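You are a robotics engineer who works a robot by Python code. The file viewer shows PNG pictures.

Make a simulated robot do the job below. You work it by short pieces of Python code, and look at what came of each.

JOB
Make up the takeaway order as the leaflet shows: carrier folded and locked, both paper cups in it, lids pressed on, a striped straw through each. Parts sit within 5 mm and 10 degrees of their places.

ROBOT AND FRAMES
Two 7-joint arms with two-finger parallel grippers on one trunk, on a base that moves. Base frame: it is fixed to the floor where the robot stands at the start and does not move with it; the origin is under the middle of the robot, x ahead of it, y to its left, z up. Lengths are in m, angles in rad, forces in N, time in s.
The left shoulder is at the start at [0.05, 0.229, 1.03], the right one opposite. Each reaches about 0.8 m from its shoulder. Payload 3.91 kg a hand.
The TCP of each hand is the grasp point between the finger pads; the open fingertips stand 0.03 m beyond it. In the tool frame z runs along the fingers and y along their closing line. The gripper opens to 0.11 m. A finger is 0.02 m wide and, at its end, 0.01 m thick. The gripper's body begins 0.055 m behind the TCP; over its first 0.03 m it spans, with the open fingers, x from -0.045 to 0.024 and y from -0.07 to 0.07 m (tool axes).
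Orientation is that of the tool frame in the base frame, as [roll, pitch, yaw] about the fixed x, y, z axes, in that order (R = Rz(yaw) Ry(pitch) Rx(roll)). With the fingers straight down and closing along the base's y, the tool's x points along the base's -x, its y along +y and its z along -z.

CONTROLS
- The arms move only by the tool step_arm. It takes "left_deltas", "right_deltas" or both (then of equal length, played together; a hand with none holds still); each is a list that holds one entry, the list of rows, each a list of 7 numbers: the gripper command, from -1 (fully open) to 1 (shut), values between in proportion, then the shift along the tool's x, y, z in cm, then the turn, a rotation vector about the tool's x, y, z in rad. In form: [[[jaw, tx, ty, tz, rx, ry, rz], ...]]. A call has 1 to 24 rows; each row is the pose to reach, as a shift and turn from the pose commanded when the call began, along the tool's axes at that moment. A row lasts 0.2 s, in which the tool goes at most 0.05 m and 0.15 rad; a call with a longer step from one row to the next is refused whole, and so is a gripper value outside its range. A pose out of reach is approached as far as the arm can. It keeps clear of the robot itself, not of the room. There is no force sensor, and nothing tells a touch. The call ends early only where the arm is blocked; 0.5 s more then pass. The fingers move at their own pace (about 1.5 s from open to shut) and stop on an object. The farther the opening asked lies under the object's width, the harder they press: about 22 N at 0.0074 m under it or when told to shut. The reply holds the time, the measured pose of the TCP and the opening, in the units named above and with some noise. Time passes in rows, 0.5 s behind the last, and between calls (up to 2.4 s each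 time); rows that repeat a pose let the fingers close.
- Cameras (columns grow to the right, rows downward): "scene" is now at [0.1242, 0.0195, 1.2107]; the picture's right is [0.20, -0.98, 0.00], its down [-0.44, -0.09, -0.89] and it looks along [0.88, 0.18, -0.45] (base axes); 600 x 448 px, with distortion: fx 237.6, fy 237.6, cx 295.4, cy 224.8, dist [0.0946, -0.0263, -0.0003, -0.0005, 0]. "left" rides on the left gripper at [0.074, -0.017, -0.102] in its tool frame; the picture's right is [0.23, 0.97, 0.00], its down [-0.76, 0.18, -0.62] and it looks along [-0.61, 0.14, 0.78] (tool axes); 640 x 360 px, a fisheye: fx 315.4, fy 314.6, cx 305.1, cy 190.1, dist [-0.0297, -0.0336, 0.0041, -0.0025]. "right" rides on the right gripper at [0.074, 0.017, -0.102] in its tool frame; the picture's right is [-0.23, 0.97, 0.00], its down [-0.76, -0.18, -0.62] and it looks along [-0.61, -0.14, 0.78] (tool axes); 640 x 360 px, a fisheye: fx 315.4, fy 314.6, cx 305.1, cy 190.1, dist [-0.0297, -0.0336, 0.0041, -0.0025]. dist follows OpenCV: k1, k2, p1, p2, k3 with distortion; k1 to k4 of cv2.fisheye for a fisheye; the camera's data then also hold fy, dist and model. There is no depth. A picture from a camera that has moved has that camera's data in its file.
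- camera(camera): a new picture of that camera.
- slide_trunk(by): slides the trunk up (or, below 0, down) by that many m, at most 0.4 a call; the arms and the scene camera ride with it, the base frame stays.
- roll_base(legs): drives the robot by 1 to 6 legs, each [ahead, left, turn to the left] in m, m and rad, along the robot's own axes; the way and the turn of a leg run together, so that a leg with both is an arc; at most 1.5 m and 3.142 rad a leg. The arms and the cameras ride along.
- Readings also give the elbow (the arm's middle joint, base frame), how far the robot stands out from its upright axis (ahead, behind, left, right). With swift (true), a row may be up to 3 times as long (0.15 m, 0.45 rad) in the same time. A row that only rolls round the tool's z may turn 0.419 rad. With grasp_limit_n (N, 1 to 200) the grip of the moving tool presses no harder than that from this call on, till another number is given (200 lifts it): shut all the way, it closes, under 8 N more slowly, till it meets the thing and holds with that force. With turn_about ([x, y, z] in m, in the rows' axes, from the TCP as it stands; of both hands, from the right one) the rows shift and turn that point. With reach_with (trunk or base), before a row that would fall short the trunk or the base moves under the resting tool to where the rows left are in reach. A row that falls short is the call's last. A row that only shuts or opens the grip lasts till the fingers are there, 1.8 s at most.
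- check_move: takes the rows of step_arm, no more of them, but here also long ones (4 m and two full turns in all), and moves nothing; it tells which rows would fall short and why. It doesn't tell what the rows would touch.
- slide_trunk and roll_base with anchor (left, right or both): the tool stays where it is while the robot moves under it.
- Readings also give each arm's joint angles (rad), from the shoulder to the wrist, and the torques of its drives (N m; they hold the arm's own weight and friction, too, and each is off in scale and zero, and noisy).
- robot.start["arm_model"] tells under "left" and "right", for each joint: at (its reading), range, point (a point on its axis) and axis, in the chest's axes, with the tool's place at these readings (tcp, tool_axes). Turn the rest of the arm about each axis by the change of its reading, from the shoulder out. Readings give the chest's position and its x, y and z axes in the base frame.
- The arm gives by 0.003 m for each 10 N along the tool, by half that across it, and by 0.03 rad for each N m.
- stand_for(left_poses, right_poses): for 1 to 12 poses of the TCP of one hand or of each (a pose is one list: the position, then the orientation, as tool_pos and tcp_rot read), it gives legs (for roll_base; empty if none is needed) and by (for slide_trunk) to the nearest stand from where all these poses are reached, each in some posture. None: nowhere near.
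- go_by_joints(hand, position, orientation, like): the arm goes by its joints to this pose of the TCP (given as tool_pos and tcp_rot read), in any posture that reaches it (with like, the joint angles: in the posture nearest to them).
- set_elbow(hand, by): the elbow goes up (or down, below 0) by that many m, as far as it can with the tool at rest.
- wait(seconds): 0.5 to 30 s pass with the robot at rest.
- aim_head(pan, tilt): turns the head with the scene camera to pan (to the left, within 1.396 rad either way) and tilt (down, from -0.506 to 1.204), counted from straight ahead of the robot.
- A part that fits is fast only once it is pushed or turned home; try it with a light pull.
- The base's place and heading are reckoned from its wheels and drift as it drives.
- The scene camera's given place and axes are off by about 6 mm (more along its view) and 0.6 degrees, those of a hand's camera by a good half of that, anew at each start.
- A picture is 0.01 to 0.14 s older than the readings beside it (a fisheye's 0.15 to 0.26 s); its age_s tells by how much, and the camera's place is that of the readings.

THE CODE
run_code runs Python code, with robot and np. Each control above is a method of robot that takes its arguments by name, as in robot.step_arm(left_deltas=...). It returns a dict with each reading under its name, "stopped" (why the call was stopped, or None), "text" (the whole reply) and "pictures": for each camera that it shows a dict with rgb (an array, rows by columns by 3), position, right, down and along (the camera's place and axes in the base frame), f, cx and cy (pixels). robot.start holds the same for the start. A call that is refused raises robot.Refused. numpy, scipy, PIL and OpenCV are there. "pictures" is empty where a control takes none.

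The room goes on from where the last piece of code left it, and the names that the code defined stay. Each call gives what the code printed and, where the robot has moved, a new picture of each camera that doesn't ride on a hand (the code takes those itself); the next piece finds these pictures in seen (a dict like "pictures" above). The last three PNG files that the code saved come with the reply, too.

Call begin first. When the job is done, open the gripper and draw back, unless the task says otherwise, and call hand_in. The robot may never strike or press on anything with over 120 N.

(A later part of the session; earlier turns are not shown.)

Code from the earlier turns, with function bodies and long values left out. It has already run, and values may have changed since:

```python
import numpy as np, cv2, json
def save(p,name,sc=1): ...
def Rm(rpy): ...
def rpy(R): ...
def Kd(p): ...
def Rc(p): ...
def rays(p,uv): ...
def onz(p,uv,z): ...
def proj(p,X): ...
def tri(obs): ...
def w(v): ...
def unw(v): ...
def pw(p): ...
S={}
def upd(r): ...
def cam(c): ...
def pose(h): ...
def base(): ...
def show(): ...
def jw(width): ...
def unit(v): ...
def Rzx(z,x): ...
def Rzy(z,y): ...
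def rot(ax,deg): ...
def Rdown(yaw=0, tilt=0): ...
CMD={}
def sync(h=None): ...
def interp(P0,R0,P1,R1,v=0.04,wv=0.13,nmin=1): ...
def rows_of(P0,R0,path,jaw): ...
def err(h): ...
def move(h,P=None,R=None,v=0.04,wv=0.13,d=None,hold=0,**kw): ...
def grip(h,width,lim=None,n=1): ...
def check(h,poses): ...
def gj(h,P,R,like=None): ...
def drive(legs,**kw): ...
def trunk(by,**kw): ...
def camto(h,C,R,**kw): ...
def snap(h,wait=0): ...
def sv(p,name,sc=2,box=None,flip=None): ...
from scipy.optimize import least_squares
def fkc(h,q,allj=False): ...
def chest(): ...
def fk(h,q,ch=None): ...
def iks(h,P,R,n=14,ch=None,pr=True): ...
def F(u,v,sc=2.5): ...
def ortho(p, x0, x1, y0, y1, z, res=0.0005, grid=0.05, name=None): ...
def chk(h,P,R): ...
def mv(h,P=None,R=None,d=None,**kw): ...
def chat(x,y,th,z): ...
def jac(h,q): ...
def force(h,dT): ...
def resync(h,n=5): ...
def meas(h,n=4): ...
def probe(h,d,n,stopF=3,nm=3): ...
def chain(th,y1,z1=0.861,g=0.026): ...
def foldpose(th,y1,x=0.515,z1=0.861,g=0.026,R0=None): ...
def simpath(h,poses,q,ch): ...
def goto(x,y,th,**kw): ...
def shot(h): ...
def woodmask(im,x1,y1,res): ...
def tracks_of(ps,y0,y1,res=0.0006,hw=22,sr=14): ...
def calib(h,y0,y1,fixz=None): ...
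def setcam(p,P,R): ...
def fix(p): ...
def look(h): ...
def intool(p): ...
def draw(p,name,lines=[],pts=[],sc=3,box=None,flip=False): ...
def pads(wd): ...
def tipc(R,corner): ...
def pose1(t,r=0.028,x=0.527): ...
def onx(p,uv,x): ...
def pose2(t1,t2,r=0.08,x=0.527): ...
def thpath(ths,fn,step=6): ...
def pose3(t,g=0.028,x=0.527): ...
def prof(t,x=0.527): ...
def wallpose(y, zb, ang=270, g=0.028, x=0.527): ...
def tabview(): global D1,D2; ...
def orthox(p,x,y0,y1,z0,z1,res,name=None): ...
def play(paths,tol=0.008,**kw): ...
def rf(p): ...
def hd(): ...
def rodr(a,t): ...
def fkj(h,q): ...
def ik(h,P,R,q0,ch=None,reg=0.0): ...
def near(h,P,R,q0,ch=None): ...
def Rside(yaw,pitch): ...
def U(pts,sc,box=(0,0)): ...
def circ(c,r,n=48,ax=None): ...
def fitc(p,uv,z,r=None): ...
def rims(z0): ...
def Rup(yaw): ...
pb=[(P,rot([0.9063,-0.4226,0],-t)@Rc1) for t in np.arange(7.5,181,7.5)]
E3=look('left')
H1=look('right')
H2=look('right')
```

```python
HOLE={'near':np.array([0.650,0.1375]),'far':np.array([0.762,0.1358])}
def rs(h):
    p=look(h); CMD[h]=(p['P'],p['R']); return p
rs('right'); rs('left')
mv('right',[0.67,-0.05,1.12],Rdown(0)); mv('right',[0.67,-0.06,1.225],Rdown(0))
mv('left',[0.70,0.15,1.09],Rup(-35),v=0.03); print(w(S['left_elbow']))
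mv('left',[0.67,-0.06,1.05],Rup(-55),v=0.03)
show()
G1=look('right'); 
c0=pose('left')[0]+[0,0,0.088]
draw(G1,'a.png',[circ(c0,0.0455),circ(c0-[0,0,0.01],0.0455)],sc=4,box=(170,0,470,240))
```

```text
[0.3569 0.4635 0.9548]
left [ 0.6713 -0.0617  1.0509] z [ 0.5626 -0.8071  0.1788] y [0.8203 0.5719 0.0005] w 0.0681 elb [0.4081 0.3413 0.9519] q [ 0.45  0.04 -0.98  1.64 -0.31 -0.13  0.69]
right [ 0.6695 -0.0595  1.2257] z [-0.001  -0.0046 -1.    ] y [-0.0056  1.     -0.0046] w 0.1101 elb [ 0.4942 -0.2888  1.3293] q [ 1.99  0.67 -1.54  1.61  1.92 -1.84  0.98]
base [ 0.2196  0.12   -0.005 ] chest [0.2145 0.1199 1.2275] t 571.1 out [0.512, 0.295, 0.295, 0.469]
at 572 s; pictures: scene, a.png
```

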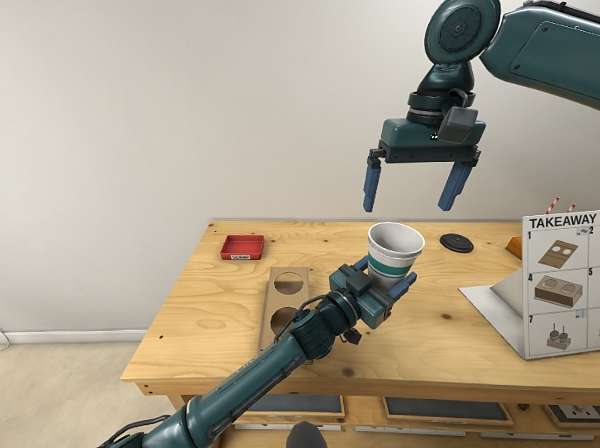

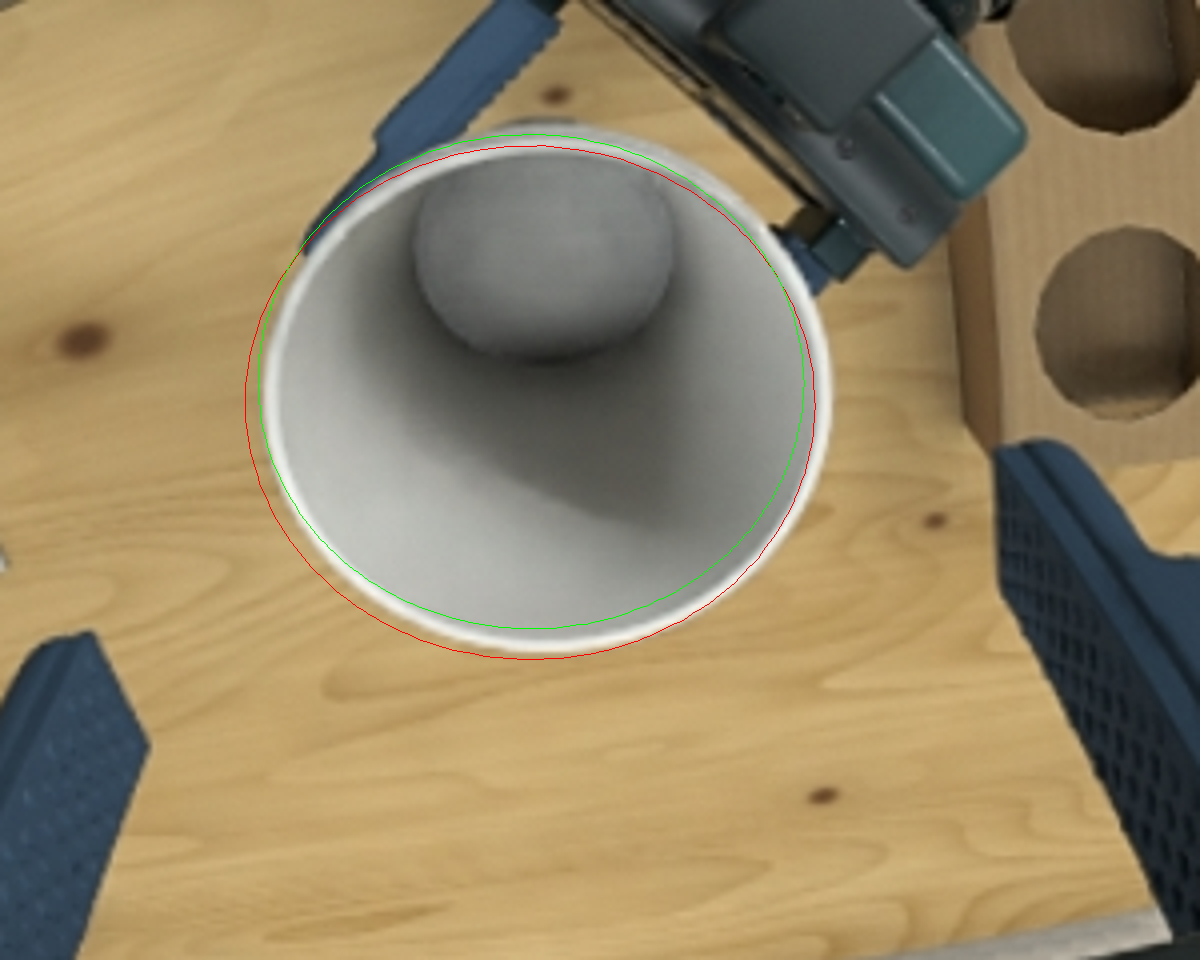

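```python
from scipy.ndimage import map_coordinates, gaussian_filter1d
def radial(p,c,r,dr=0.005,n=72,m=81,chan=None):
    t=np.linspace(0,2*np.pi,n,endpoint=False); rr=np.linspace(r-dr,r+dr,m)
    X=np.array(c)+rr[None,:,None]*np.c_[np.cos(t),np.sin(t),0*t][:,None,:]
    uv=proj(p,X.reshape(-1,3)).reshape(n,m,2)
    g=p['rgb'].astype(float).min(2) if chan is None else chan(p['rgb'].astype(float))
    v=map_coordinates(g,[uv[...,1],uv[...,0]],order=3,mode='constant',cval=0)
    ok=(uv[...,0].min(1)>1)&(uv[...,1].min(1)>1)&(uv[...,0].max(1)<638)&(uv[...,1].max(1)<358)
    return uv,v,ok
def ridgepts(p,c,r,dr=0.005,thr=10):
    uv,v,ok=radial(p,c,r,dr); out=[]; k=int(0.0016/(2*dr/80))
    for i in np.where(ok)[0]:
        s=gaussian_filter1d(v[i],2); sc=s[k:-k]-np.maximum(s[:-2*k],s[2*k:]); j=sc.argmax()
        if sc[j]>thr: out.append(uv[i,j+k])
    return np.array(out)
def fit3(obs,c,r,fixr=False,fixz=False):
    def f(a):
        z=c[2] if fixz else a[2]; rr=r if fixr else a[3]
        return np.concatenate([np.linalg.norm(onz(p,uv,z)[:,:2]-a[:2],axis=1)-rr for p,uv in obs]+[[1e-6*(a[2]-c[2]),1e-6*(a[3]-r)]])
    s=least_squares(f,np.r_[c,r],loss='soft_l1',f_scale=0.0003,x_scale=0.001)
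    return s.x,np.median(np.abs(s.fun)),[len(u) for _,u in obs]
def rimfit(ps,c,r=0.0443,**kw):
    for dr in (0.008,0.004):
        obs=[(p,ridgepts(p,c,r,dr)) for p in ps]; x,e,n=fit3(obs,c,r,**kw); c=x[:3]
    print('rim',x,'res %.5f'%e,n); return x
x=rimfit([G1],c0+[-0.002,0.003,-0.001],fixr=True)
mv('right',[x[0],x[1],1.18],Rdown(0),v=0.02)
G2=look('right')
rimfit([G2],x[:3],fixr=True); x=rimfit([G1,G2],x[:3])
draw(G2,'a.png',[circ(x[:3],x[3])],sc=3,box=(130,0,510,280)); print(G2['P'])
```

```text
rim [ 0.6705 -0.0583  1.1375  0.0443] res 0.00012 [72]
rim [ 0.6708 -0.0588  1.1376  0.0443] res 0.00017 [72]
rim [ 0.6696 -0.0583  1.1398  0.0437] res 0.00016 [72, 72]
[ 0.6711 -0.0583  1.18  ]
at 573 s; pictures: scene, a.png
```

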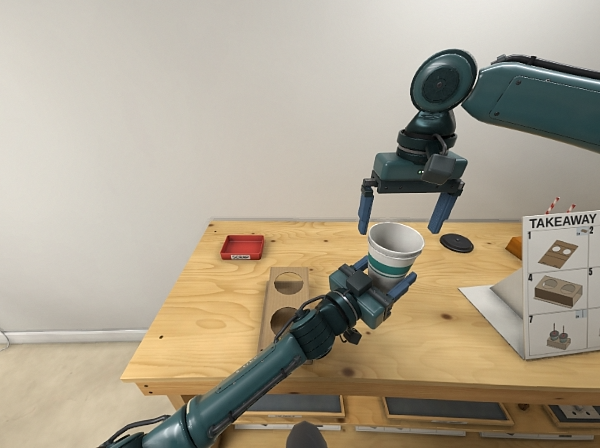

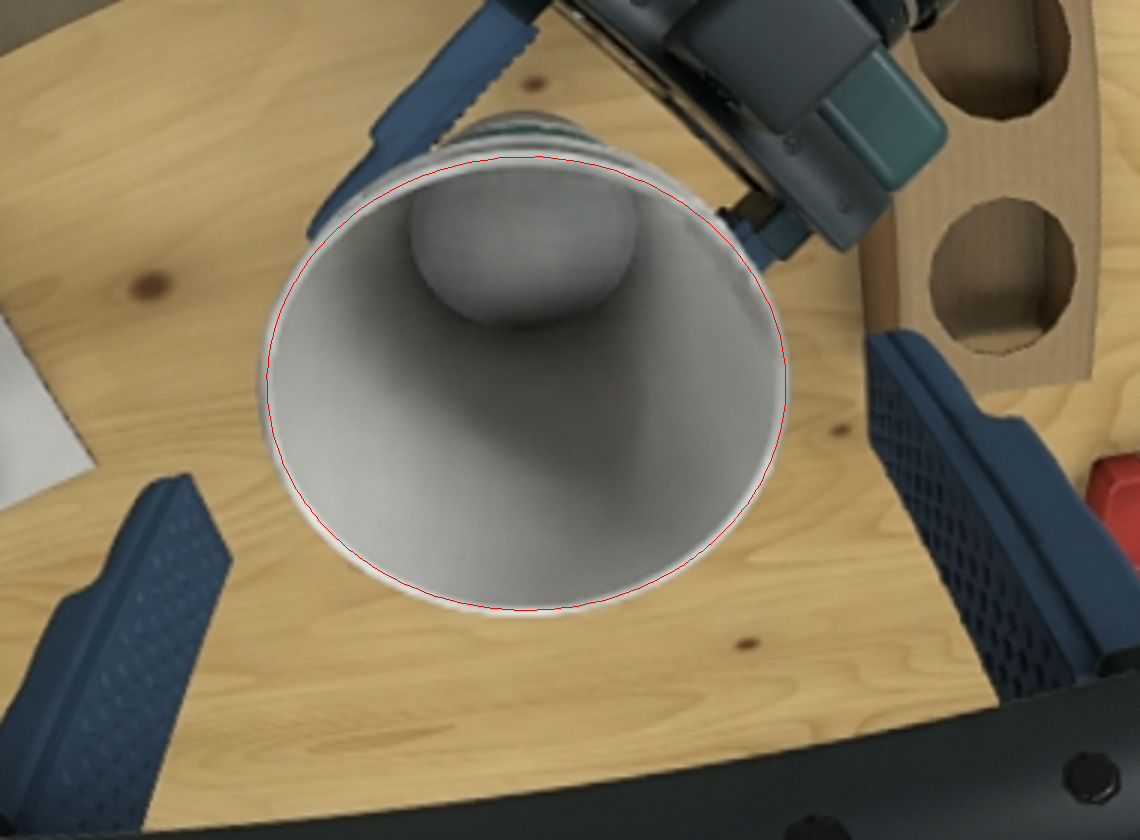

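```python
move('right',[0.6700,-0.0585,1.162],Rdown(0),v=0.006)
grip('right',0.10)
grip('right',0.0,lim=7)
sv(cam('scene'),'a.png',8,box=(340,190,460,300))
probe('right',[0,0,0.0015],7,stopF=9,nm=2)
print(S['right_gripper_width'],S['left_gripper_width'])
sv(cam('scene'),'b.png',8,box=(340,190,460,300))
G3=look('right'); sv(G3,'c.png',2)
```

```text
right width 0.0998
right width 0.0889
0 cmd [ 0.67   -0.0585  1.1635] meas [ 0.6692 -0.0584  1.163 ] fk [ 0.6707 -0.0574  1.165 ] F [-0.5 -1.3  0.4]
1 cmd [ 0.67   -0.0585  1.165 ] meas [ 0.6712 -0.0576  1.1648] fk [ 0.6703 -0.0576  1.1666] F [-0.6 -0.4 -0.3]
2 cmd [ 0.67   -0.0585  1.1665] meas [ 0.6698 -0.0575  1.1672] fk [ 0.6704 -0.0577  1.1675] F [-1.  -0.7 -0.2]
3 cmd [ 0.67   -0.0585  1.168 ] meas [ 0.6709 -0.0586  1.1685] fk [ 0.6701 -0.058   1.1693] F [-0.6 -0.5  0.4]
4 cmd [ 0.67   -0.0585  1.1695] meas [ 0.6705 -0.058   1.1698] fk [ 0.67   -0.0577  1.1699] F [-0.6 -1.1 -0.2]
5 cmd [ 0.67   -0.0585  1.171 ] meas [ 0.6705 -0.057   1.1715] fk [ 0.6702 -0.0578  1.1721] F [-0.3 -0.5  0.6]
6 cmd [ 0.67   -0.0585  1.1725] meas [ 0.6709 -0.0575  1.1727] fk [ 0.6702 -0.0574  1.1731] F [-0.6 -0.6 -0.1]
0.0825 0.0648
at 588 s; pictures: scene, a.png, b.png, c.png
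```

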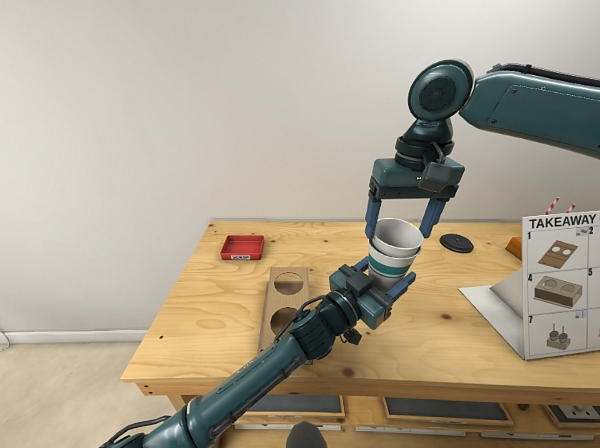

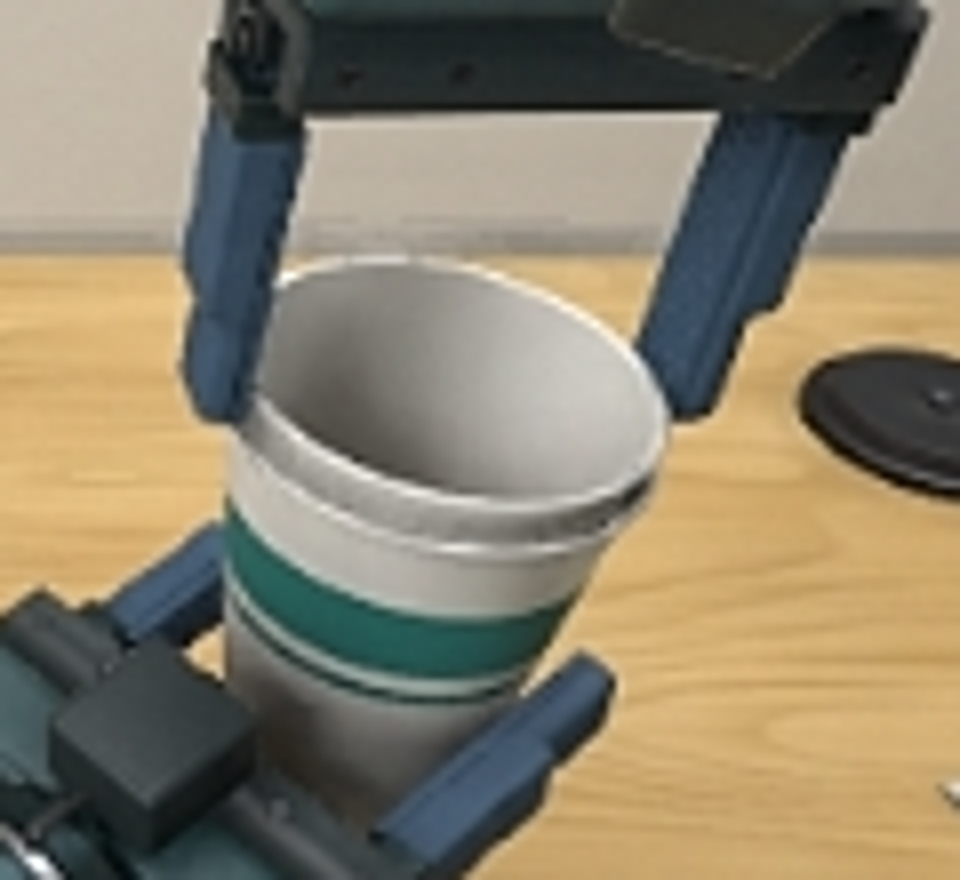

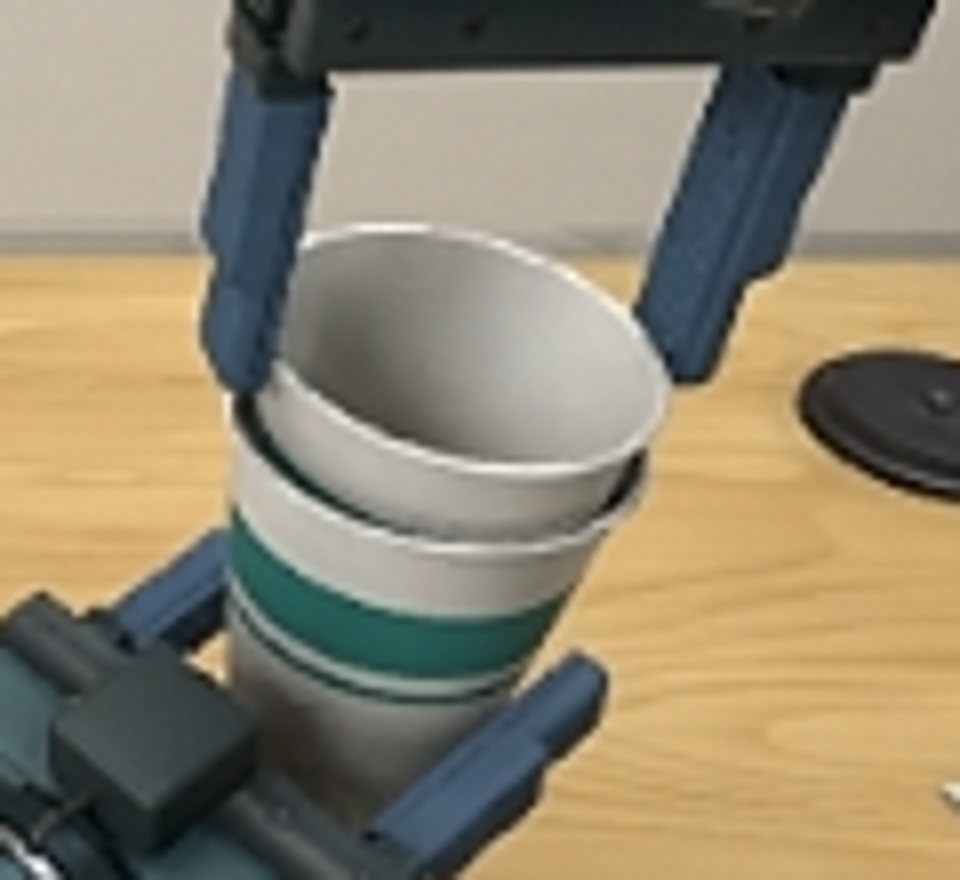

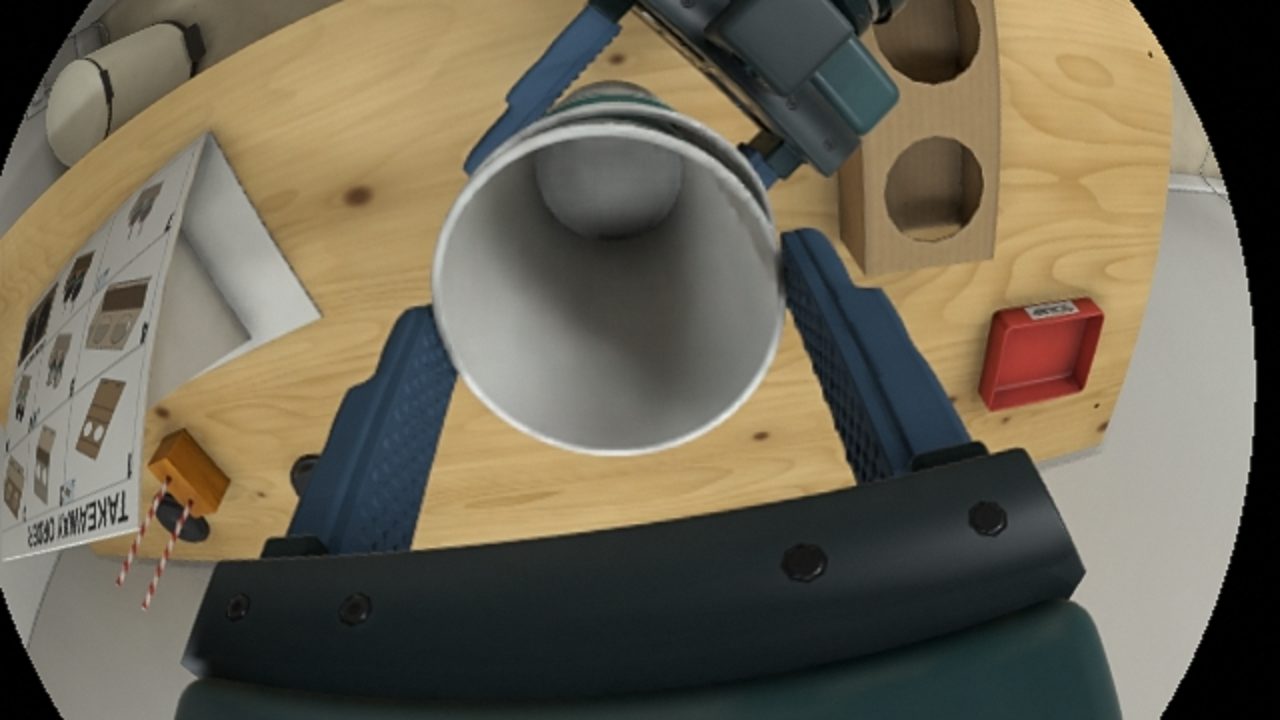

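```python
grip('right',0.0,lim=3.5,n=3); grip('left',0.0,lim=4,n=3)
upd(robot.wait(seconds=1)); print(S['right_gripper_width'],S['left_gripper_width'])
move('right',d=[0,0,0.04],v=0.008)
ok=mv('right',d=[0,0,0.035],v=0.01)
move('left',d=[0,0,-0.025],v=0.01)
show()
sv(cam('scene'),'b.png',5,box=(300,100,500,340))
G3=look('right'); sv(G3,'c.png',2)
```

```text
right width 0.0831
left width 0.0641
0.0832 0.0641
left [ 0.6714 -0.0606  1.0248] z [ 0.5669 -0.8045  0.1769] y [ 0.8175  0.5759 -0.0007] w 0.064 elb [0.3952 0.337  0.9424] q [ 0.4   0.02 -0.95  1.58 -0.34 -0.06  0.67]
right [ 0.6705 -0.0567  1.2462] z [-0.001  -0.0046 -1.    ] y [-0.0006  1.     -0.0046] w 0.0832 elb [ 0.4898 -0.2784  1.3472] q [ 2.06  0.64 -1.58  1.56  1.96 -1.86  0.96]
base [ 0.2196  0.12   -0.005 ] chest [0.2145 0.1192 1.2268] t 594.7 out [0.51, 0.295, 0.295, 0.461]
at 595 s; pictures: scene, b.png, c.png
```

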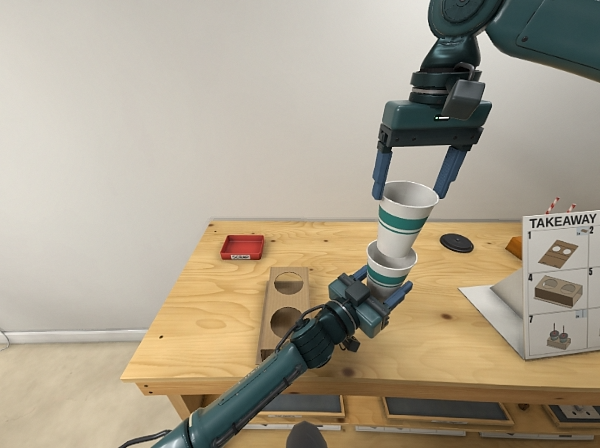

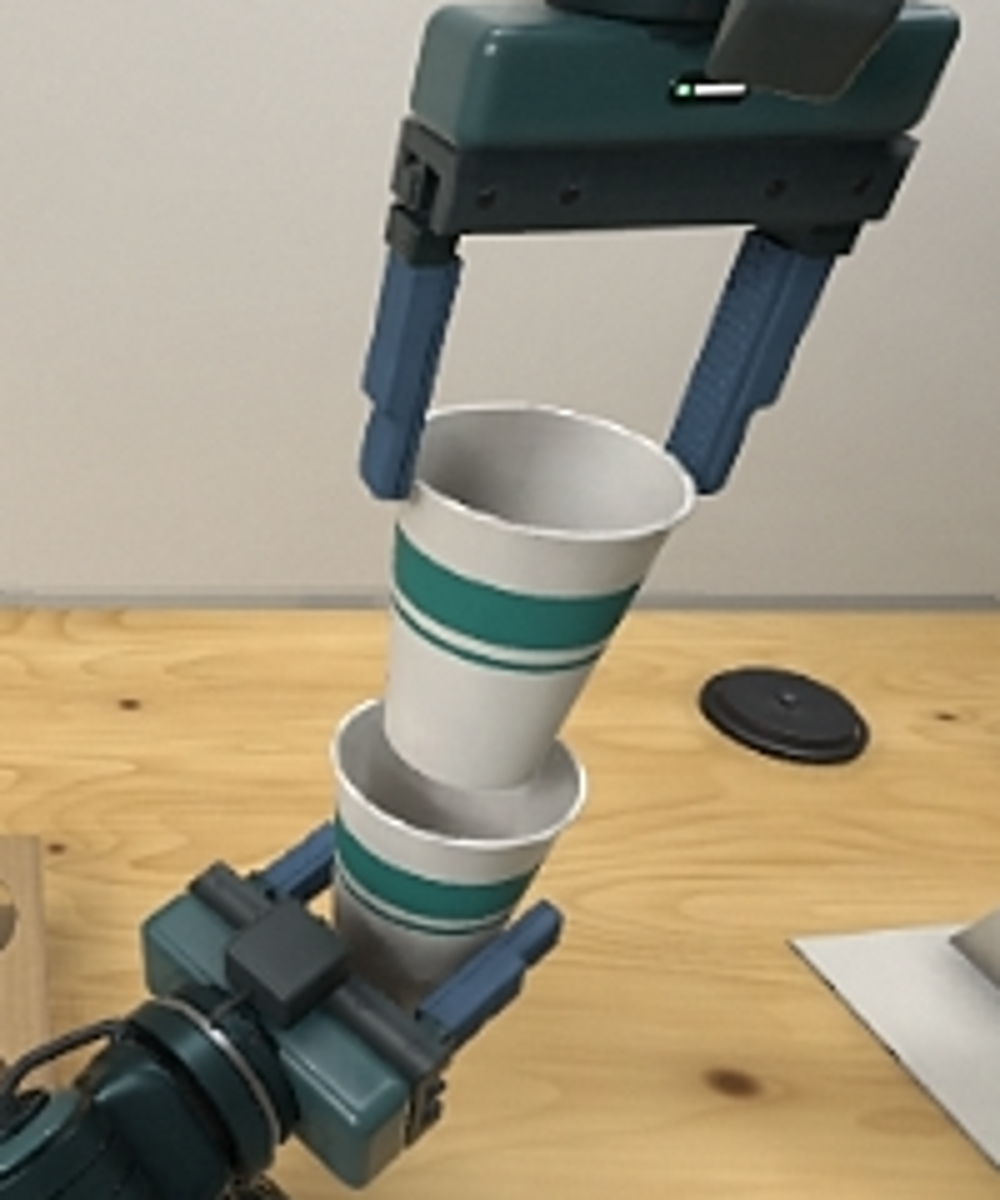

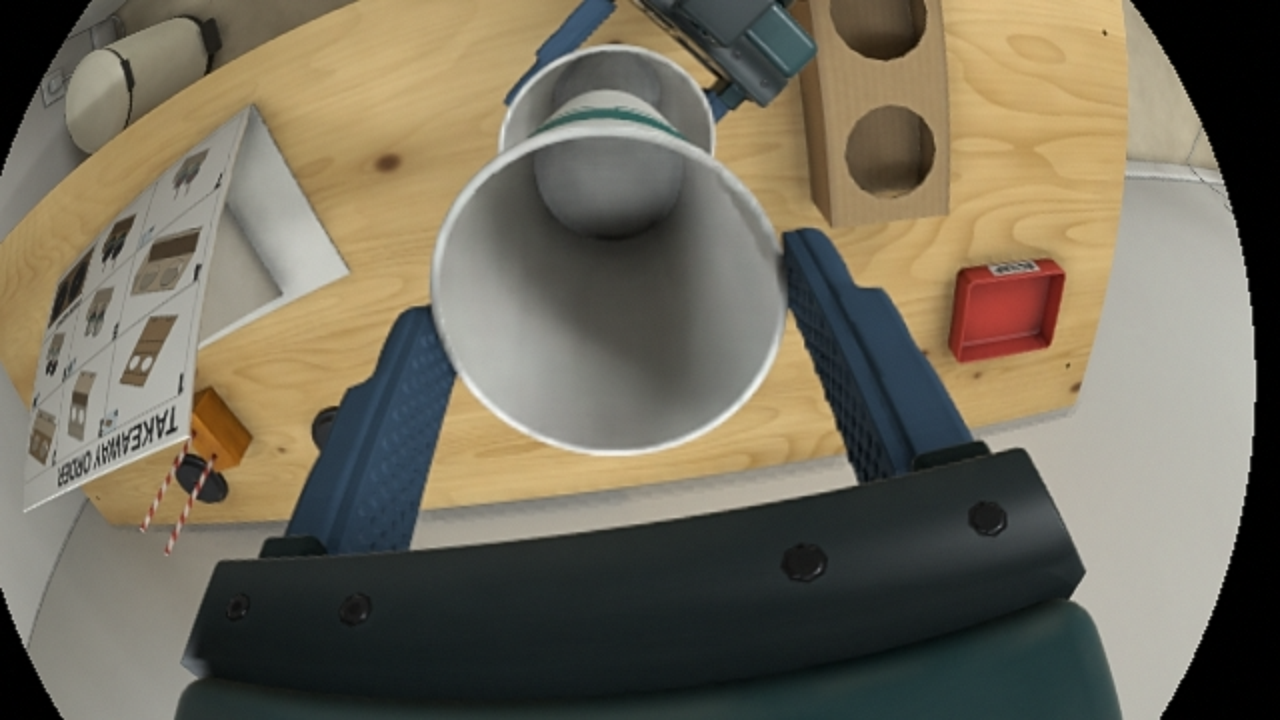

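```python
mv('right',d=[0,0,0.008],v=0.01)
mv('right',[0.775,-0.03,1.25],v=0.02)
mv('right',[0.765,0.135,1.20],v=0.025)
mv('right',[*HOLE['far'],1.065],Rdown(0),v=0.02)
G3=look('right'); print(G3['P'],G3['R'][:,2])
P=G3['P']; R=G3['R']
draw(G3,'a.png',[circ([*HOLE['far'],0.918],0.038),circ(P+R@[0,0,0.0235],0.0443),circ(P+R@[0,0,0.1335],0.0294),circ(P+R@[0,0,0.1235],0.0298)],sc=4,box=(170,0,450,260))
sv(cam('scene'),'b.png',6,box=(220,170,370,350))
```

```text
[0.7619 0.1374 1.065 ] [-0.0012 -0.0051 -1.    ]
at 602 s; pictures: scene, a.png, b.png
```

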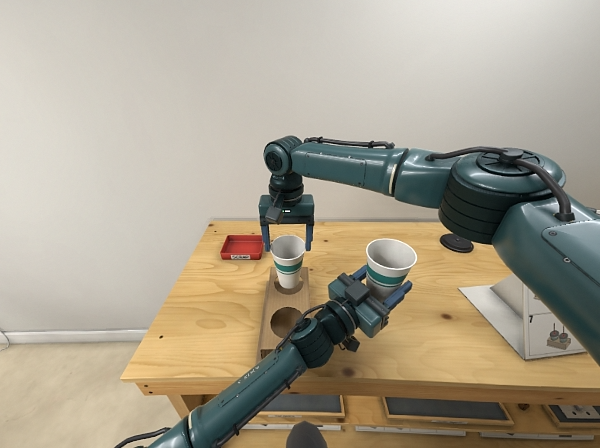

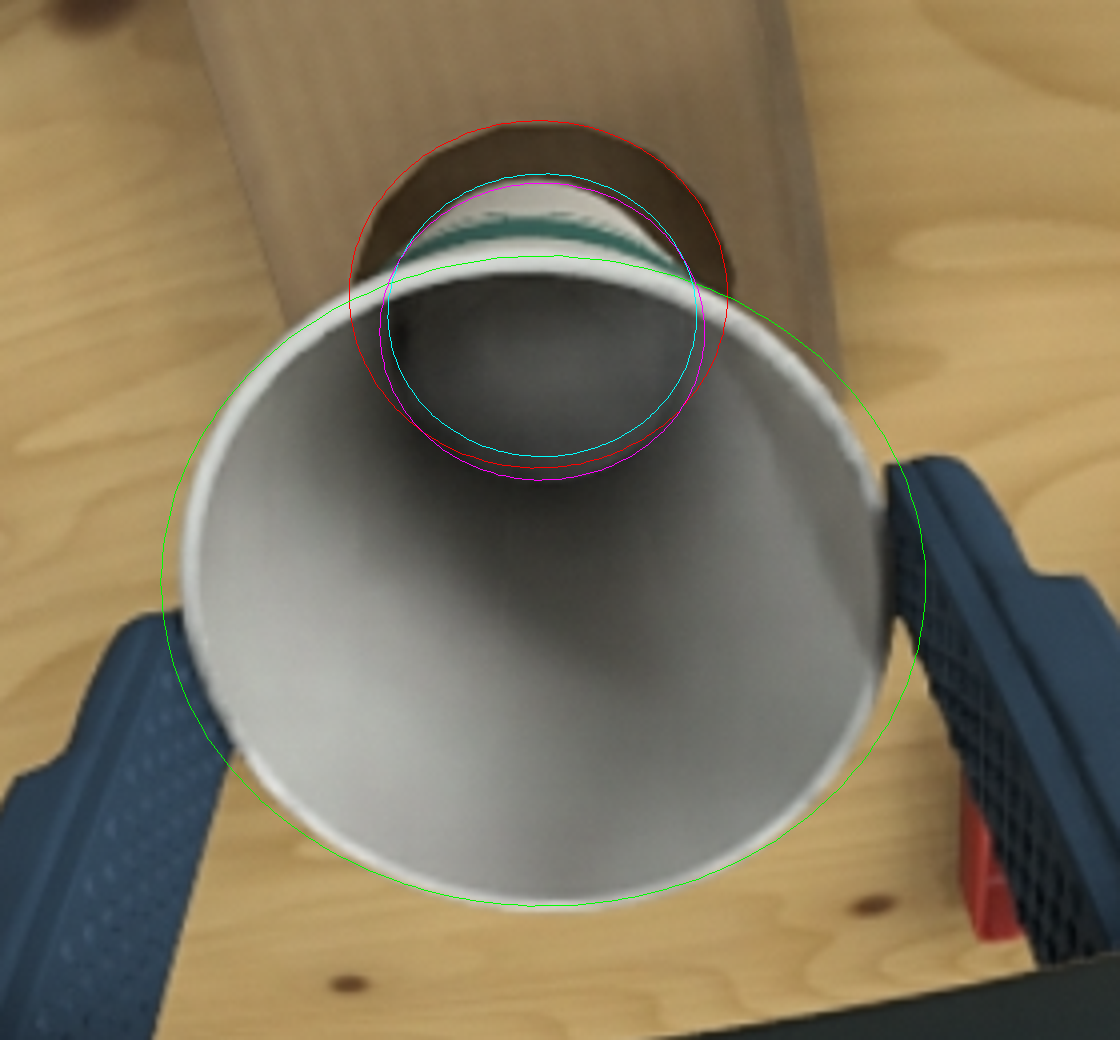

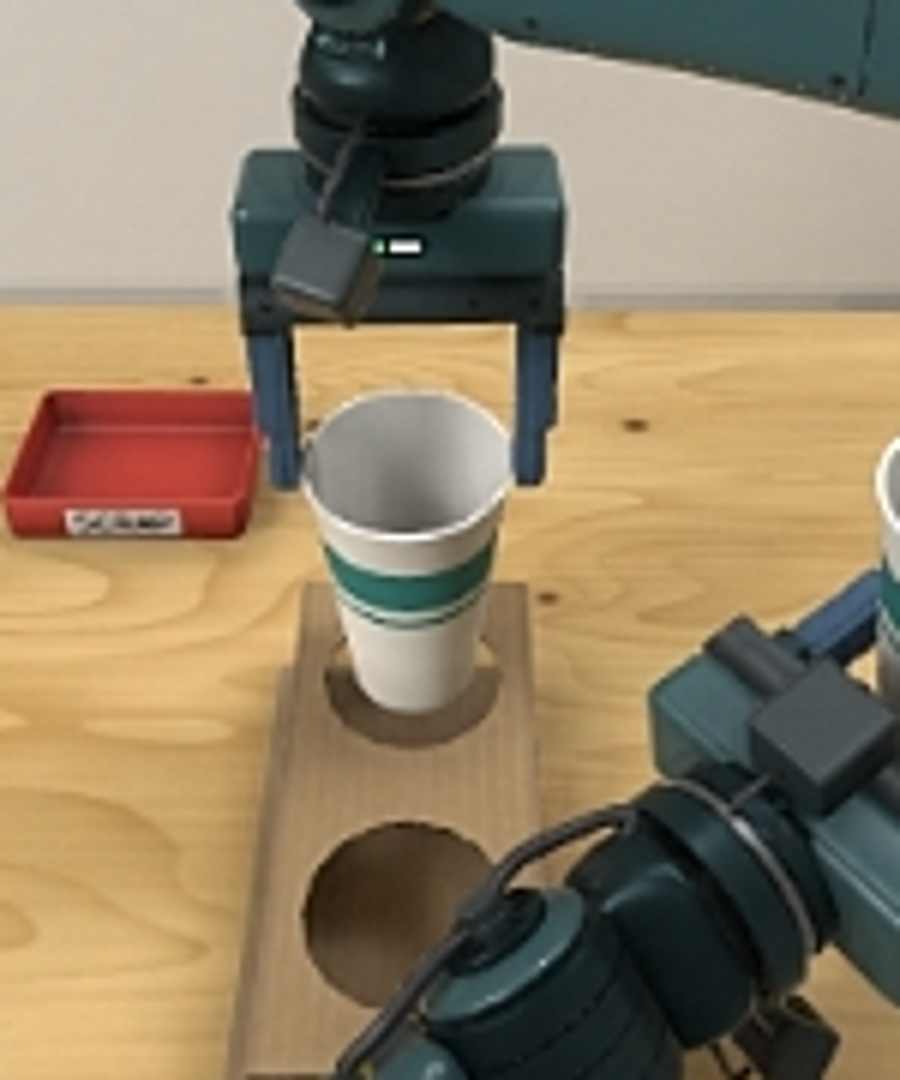

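```python
move('right',[0.7617,0.1352,1.0],v=0.008)
probe('right',[0,0,-0.001],7,stopF=1.6,nm=3)
sv(cam('scene'),'b.png',6,box=(220,170,370,350))
```

```text
0 cmd [0.7617 0.1352 0.999 ] meas [0.7615 0.1364 0.9988] fk [0.7623 0.1352 0.9995] F [-0.2  0.2  0.3]
1 cmd [0.7617 0.1352 0.998 ] meas [0.7617 0.1364 0.9982] fk [0.7623 0.1353 0.9985] F [-0.1 -0.4  0.6]
2 cmd [0.7617 0.1352 0.997 ] meas [0.7621 0.1357 0.9975] fk [0.7626 0.1346 0.997 ] F [-0.8 -0.1  0.2]
3 cmd [0.7617 0.1352 0.996 ] meas [0.7621 0.1357 0.9972] fk [0.7623 0.1349 0.9961] F [0.5 0.3 1.9]
at 613 s; pictures: scene, b.png
```

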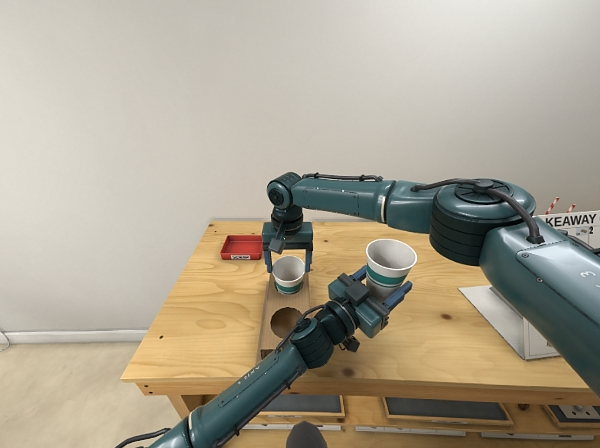

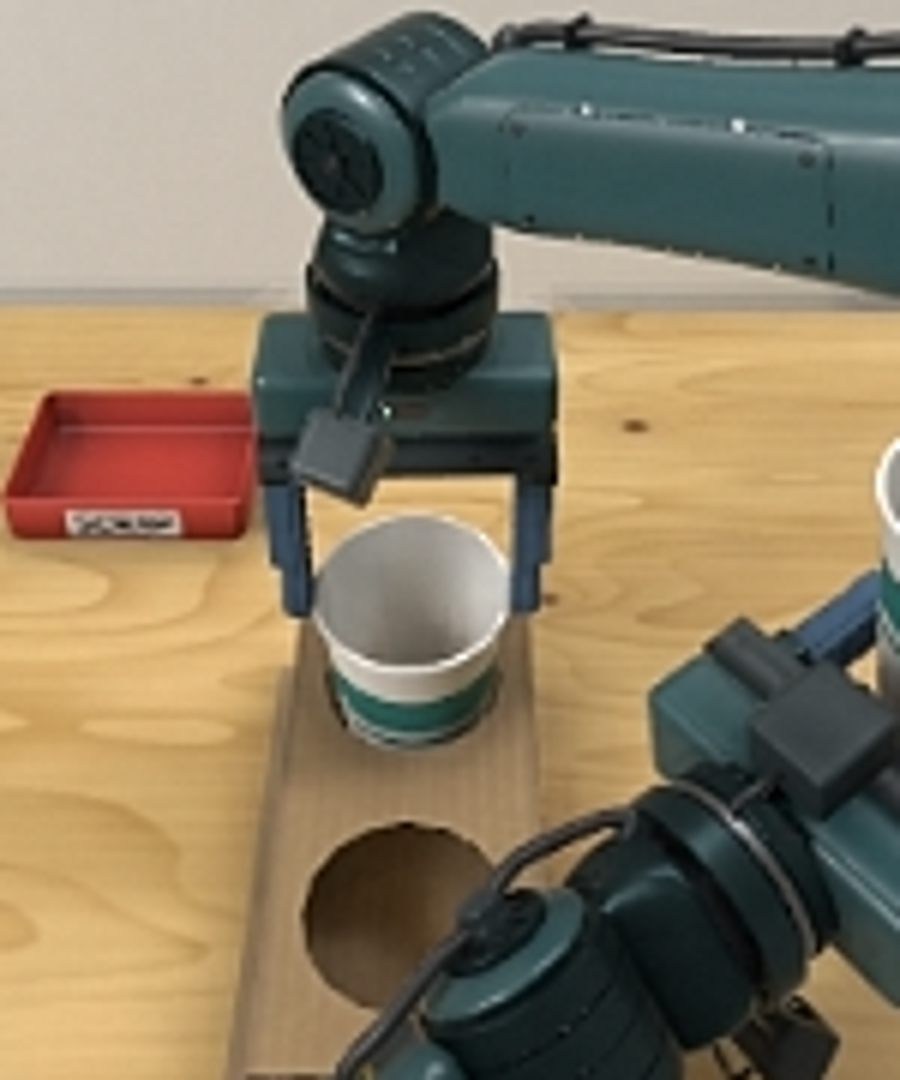

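```python
grip('right',0.11,n=2)
move('right',d=[0,0,0.03],v=0.01)
G1=look('right')
move('right',d=[0,0,0.07],v=0.02)
G2=look('right')
x=rimfit([G1,G2],np.array([0.762,0.136,0.972]))
uv=ridgepts(G1,x[:3],x[3],0.004); X=onz(G1,uv,x[2]); print(np.round(1000*np.linalg.norm(X[:,:2]-x[:2],axis=1),1)[::3])
draw(G1,'a.png',[circ(x[:3],x[3])],sc=4,box=(170,0,450,260))
```

```text
right width 0.1099
rim [0.7614 0.1344 0.9729 0.0433] res 0.00050 [72, 72]
[44.1 44.1 43.8 43.3 42.8 42.8 42.9 42.8 43.2 43.4 44.  44.1 44.2 43.9 43.6 43.1 42.6 41.8 42.2 42.5 42.8 43.1 43.5 44.1]
at 618 s; pictures: scene, a.png
```

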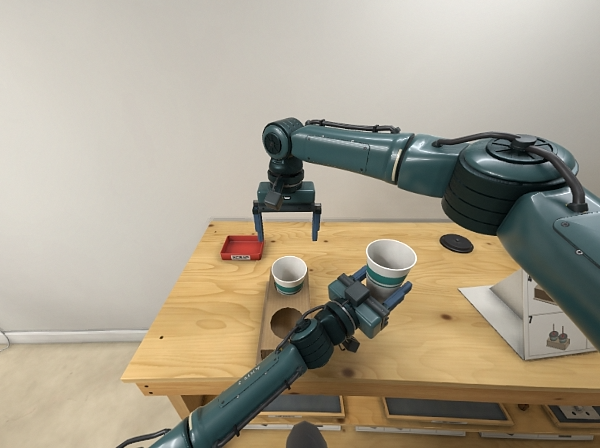

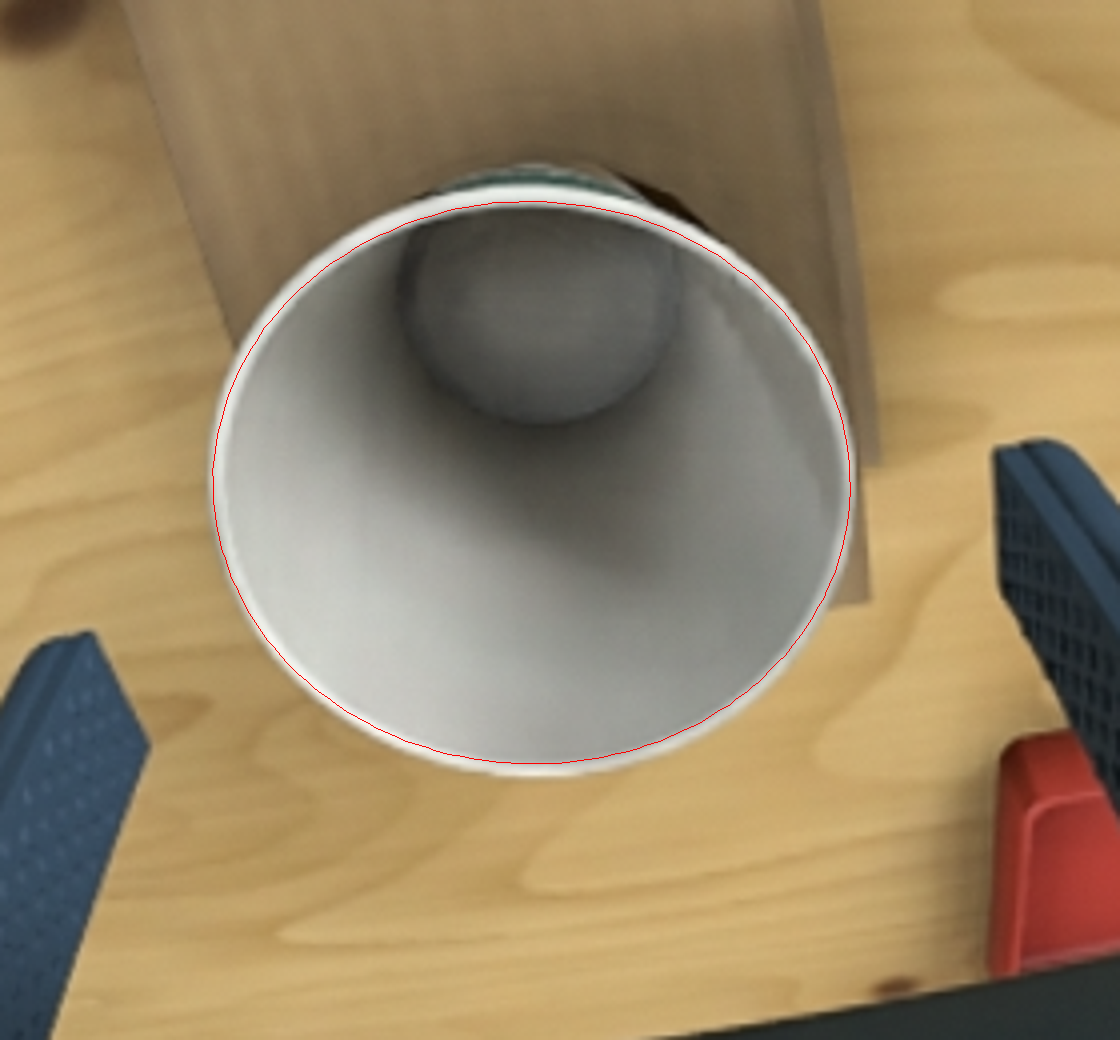

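```python
def oval(p,c,r=0.0437):
    for dr in (0.006,0.004):
        uv=ridgepts(p,c,r,dr); X=onz(p,uv,c[2])[:,:2]; x,e,n=fit3([(p,uv)],c,r,fixz=True); c=np.r_[x[:2],c[2]]
    d=X-c[:2]; a=np.arctan2(d[:,1],d[:,0]); rr=np.linalg.norm(d,axis=1)
    A=np.c_[np.ones_like(a),np.cos(a),np.sin(a),np.cos(2*a),np.sin(2*a)]; k=np.linalg.lstsq(A,rr,rcond=None)[0]
    print('centre',c,'r %.2f'%(k[0]*1000),'diam diff %.2f mm'%(4000*np.hypot(k[3],k[4])),'long axis %.0f'%np.degrees(np.arctan2(k[4],k[3])/2),len(a))
    return c
oval(G1,x[:3]); oval(G2,x[:3])
move('right',d=[0,0,-0.07],v=0.02)
upd(robot.wait(seconds=15))
G3=look('right'); oval(G3,x[:3]); print(S['left_gripper_width'])
```

```text
centre [0.7614 0.1346 0.9729] r 43.24 diam diff 3.41 mm long axis -3 72
centre [0.7614 0.1341 0.9729] r 43.22 diam diff 3.17 mm long axis -3 72
centre [0.7623 0.1344 0.9729] r 43.42 diam diff 3.43 mm long axis -2 72
0.064
at 634 s; pictures: scene
```

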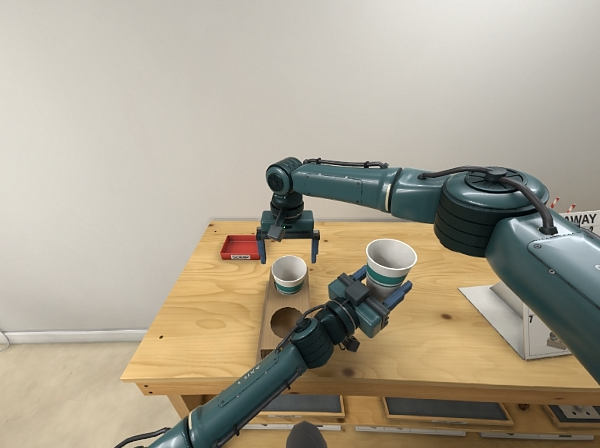

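```python
move('right',d=[0,0,0.08],v=0.02)
mv('right',[0.74,0.08,1.19],v=0.03)
mv('right',[0.67,-0.058,1.19],Rdown(0),v=0.03)
c0=pose('left')[0]+[0,0,0.078]
G1=look('right'); x=rimfit([G1],c0,r=0.044,fixr=True); oval(G1,np.r_[x[:2],c0[2]])
mv('right',[x[0],x[1],1.145],Rdown(0),v=0.02)
G2=look('right'); x=rimfit([G1,G2],x[:3]); c=oval(G2,np.r_[x[:2],c0[2]]); print(c0,G2['P'])
draw(G2,'a.png',[circ(c,0.044)],sc=4,box=(170,0,450,260))
```

```text
rim [ 0.6735 -0.0595  1.0934  0.044 ] res 0.00124 [72]
centre [ 0.6705 -0.0576  1.1037] r 41.78 diam diff 6.59 mm long axis -54 56
rim [ 0.6686 -0.0587  1.1028  0.0435] res 0.00031 [36, 31]
centre [ 0.6686 -0.058   1.1037] r 42.02 diam diff 4.46 mm long axis -54 50
[ 0.6709 -0.0592  1.1037] [ 0.6744 -0.0583  1.1452]
at 641 s; pictures: scene, a.png
```

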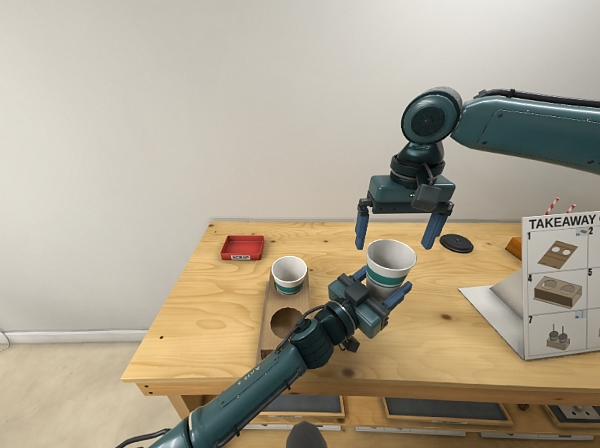

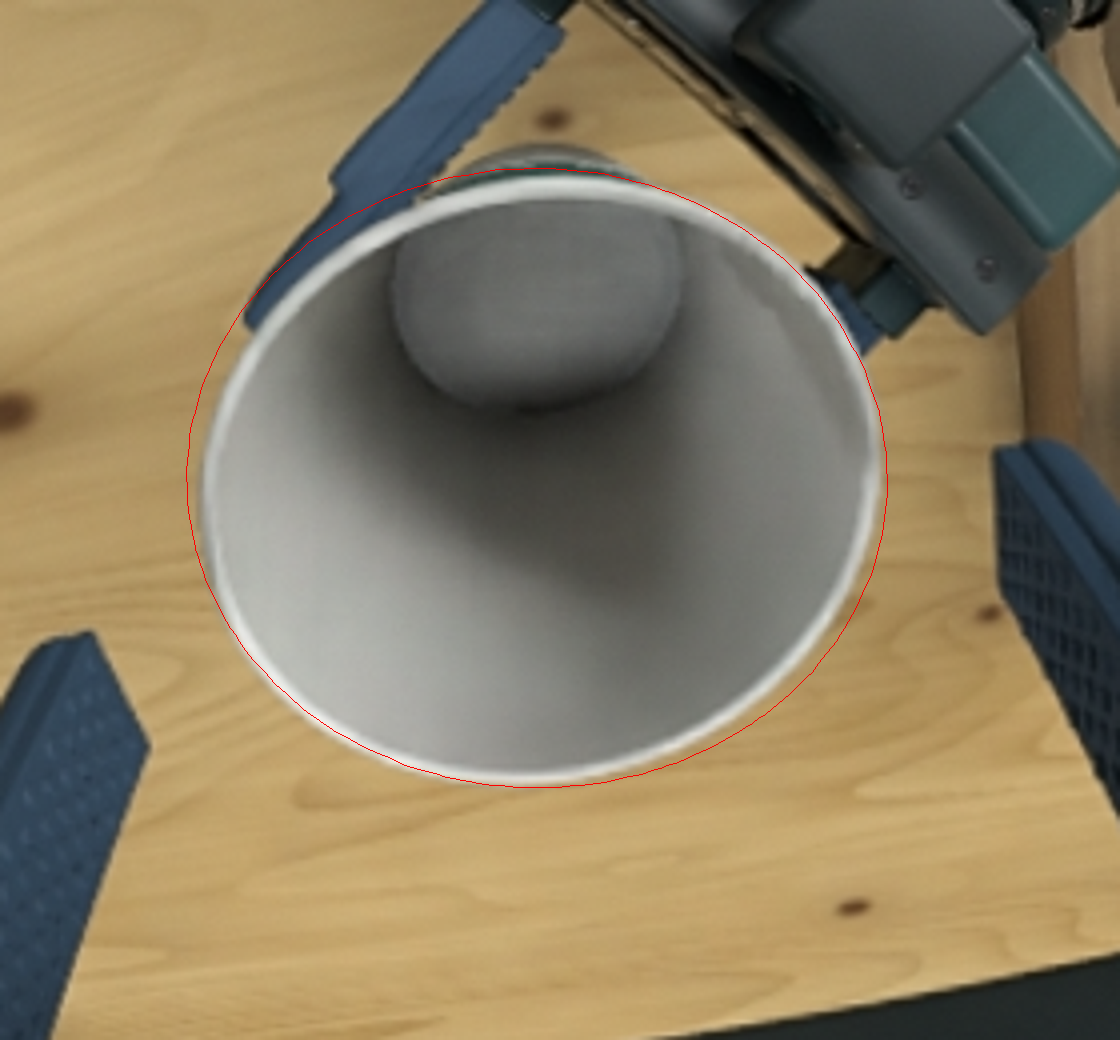

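```python
mv('right',[0.6690,-0.0585,1.145],Rdown(36),v=0.01)
G1=look('right'); d=G1['P']-CMD['right'][0]; print(d)
move('right',[0.6690-d[0],-0.0585-d[1],1.1037+0.020],v=0.006)
grip('right',0.097)
grip('right',0.0865,lim=3,n=2)
G2=look('right'); sv(G2,'a.png',3,box=(130,0,490,280))
grip('left',0.10,n=2)
upd(robot.wait(seconds=1))
G3=look('right'); sv(G3,'b.png',3,box=(130,0,490,280)); print(S['right_gripper_width'])
```

```text
[0.0012 0.0004 0.0006]
right width 0.0983
right width 0.09
left width 0.1
0.087
at 650 s; pictures: scene, a.png, b.png
```

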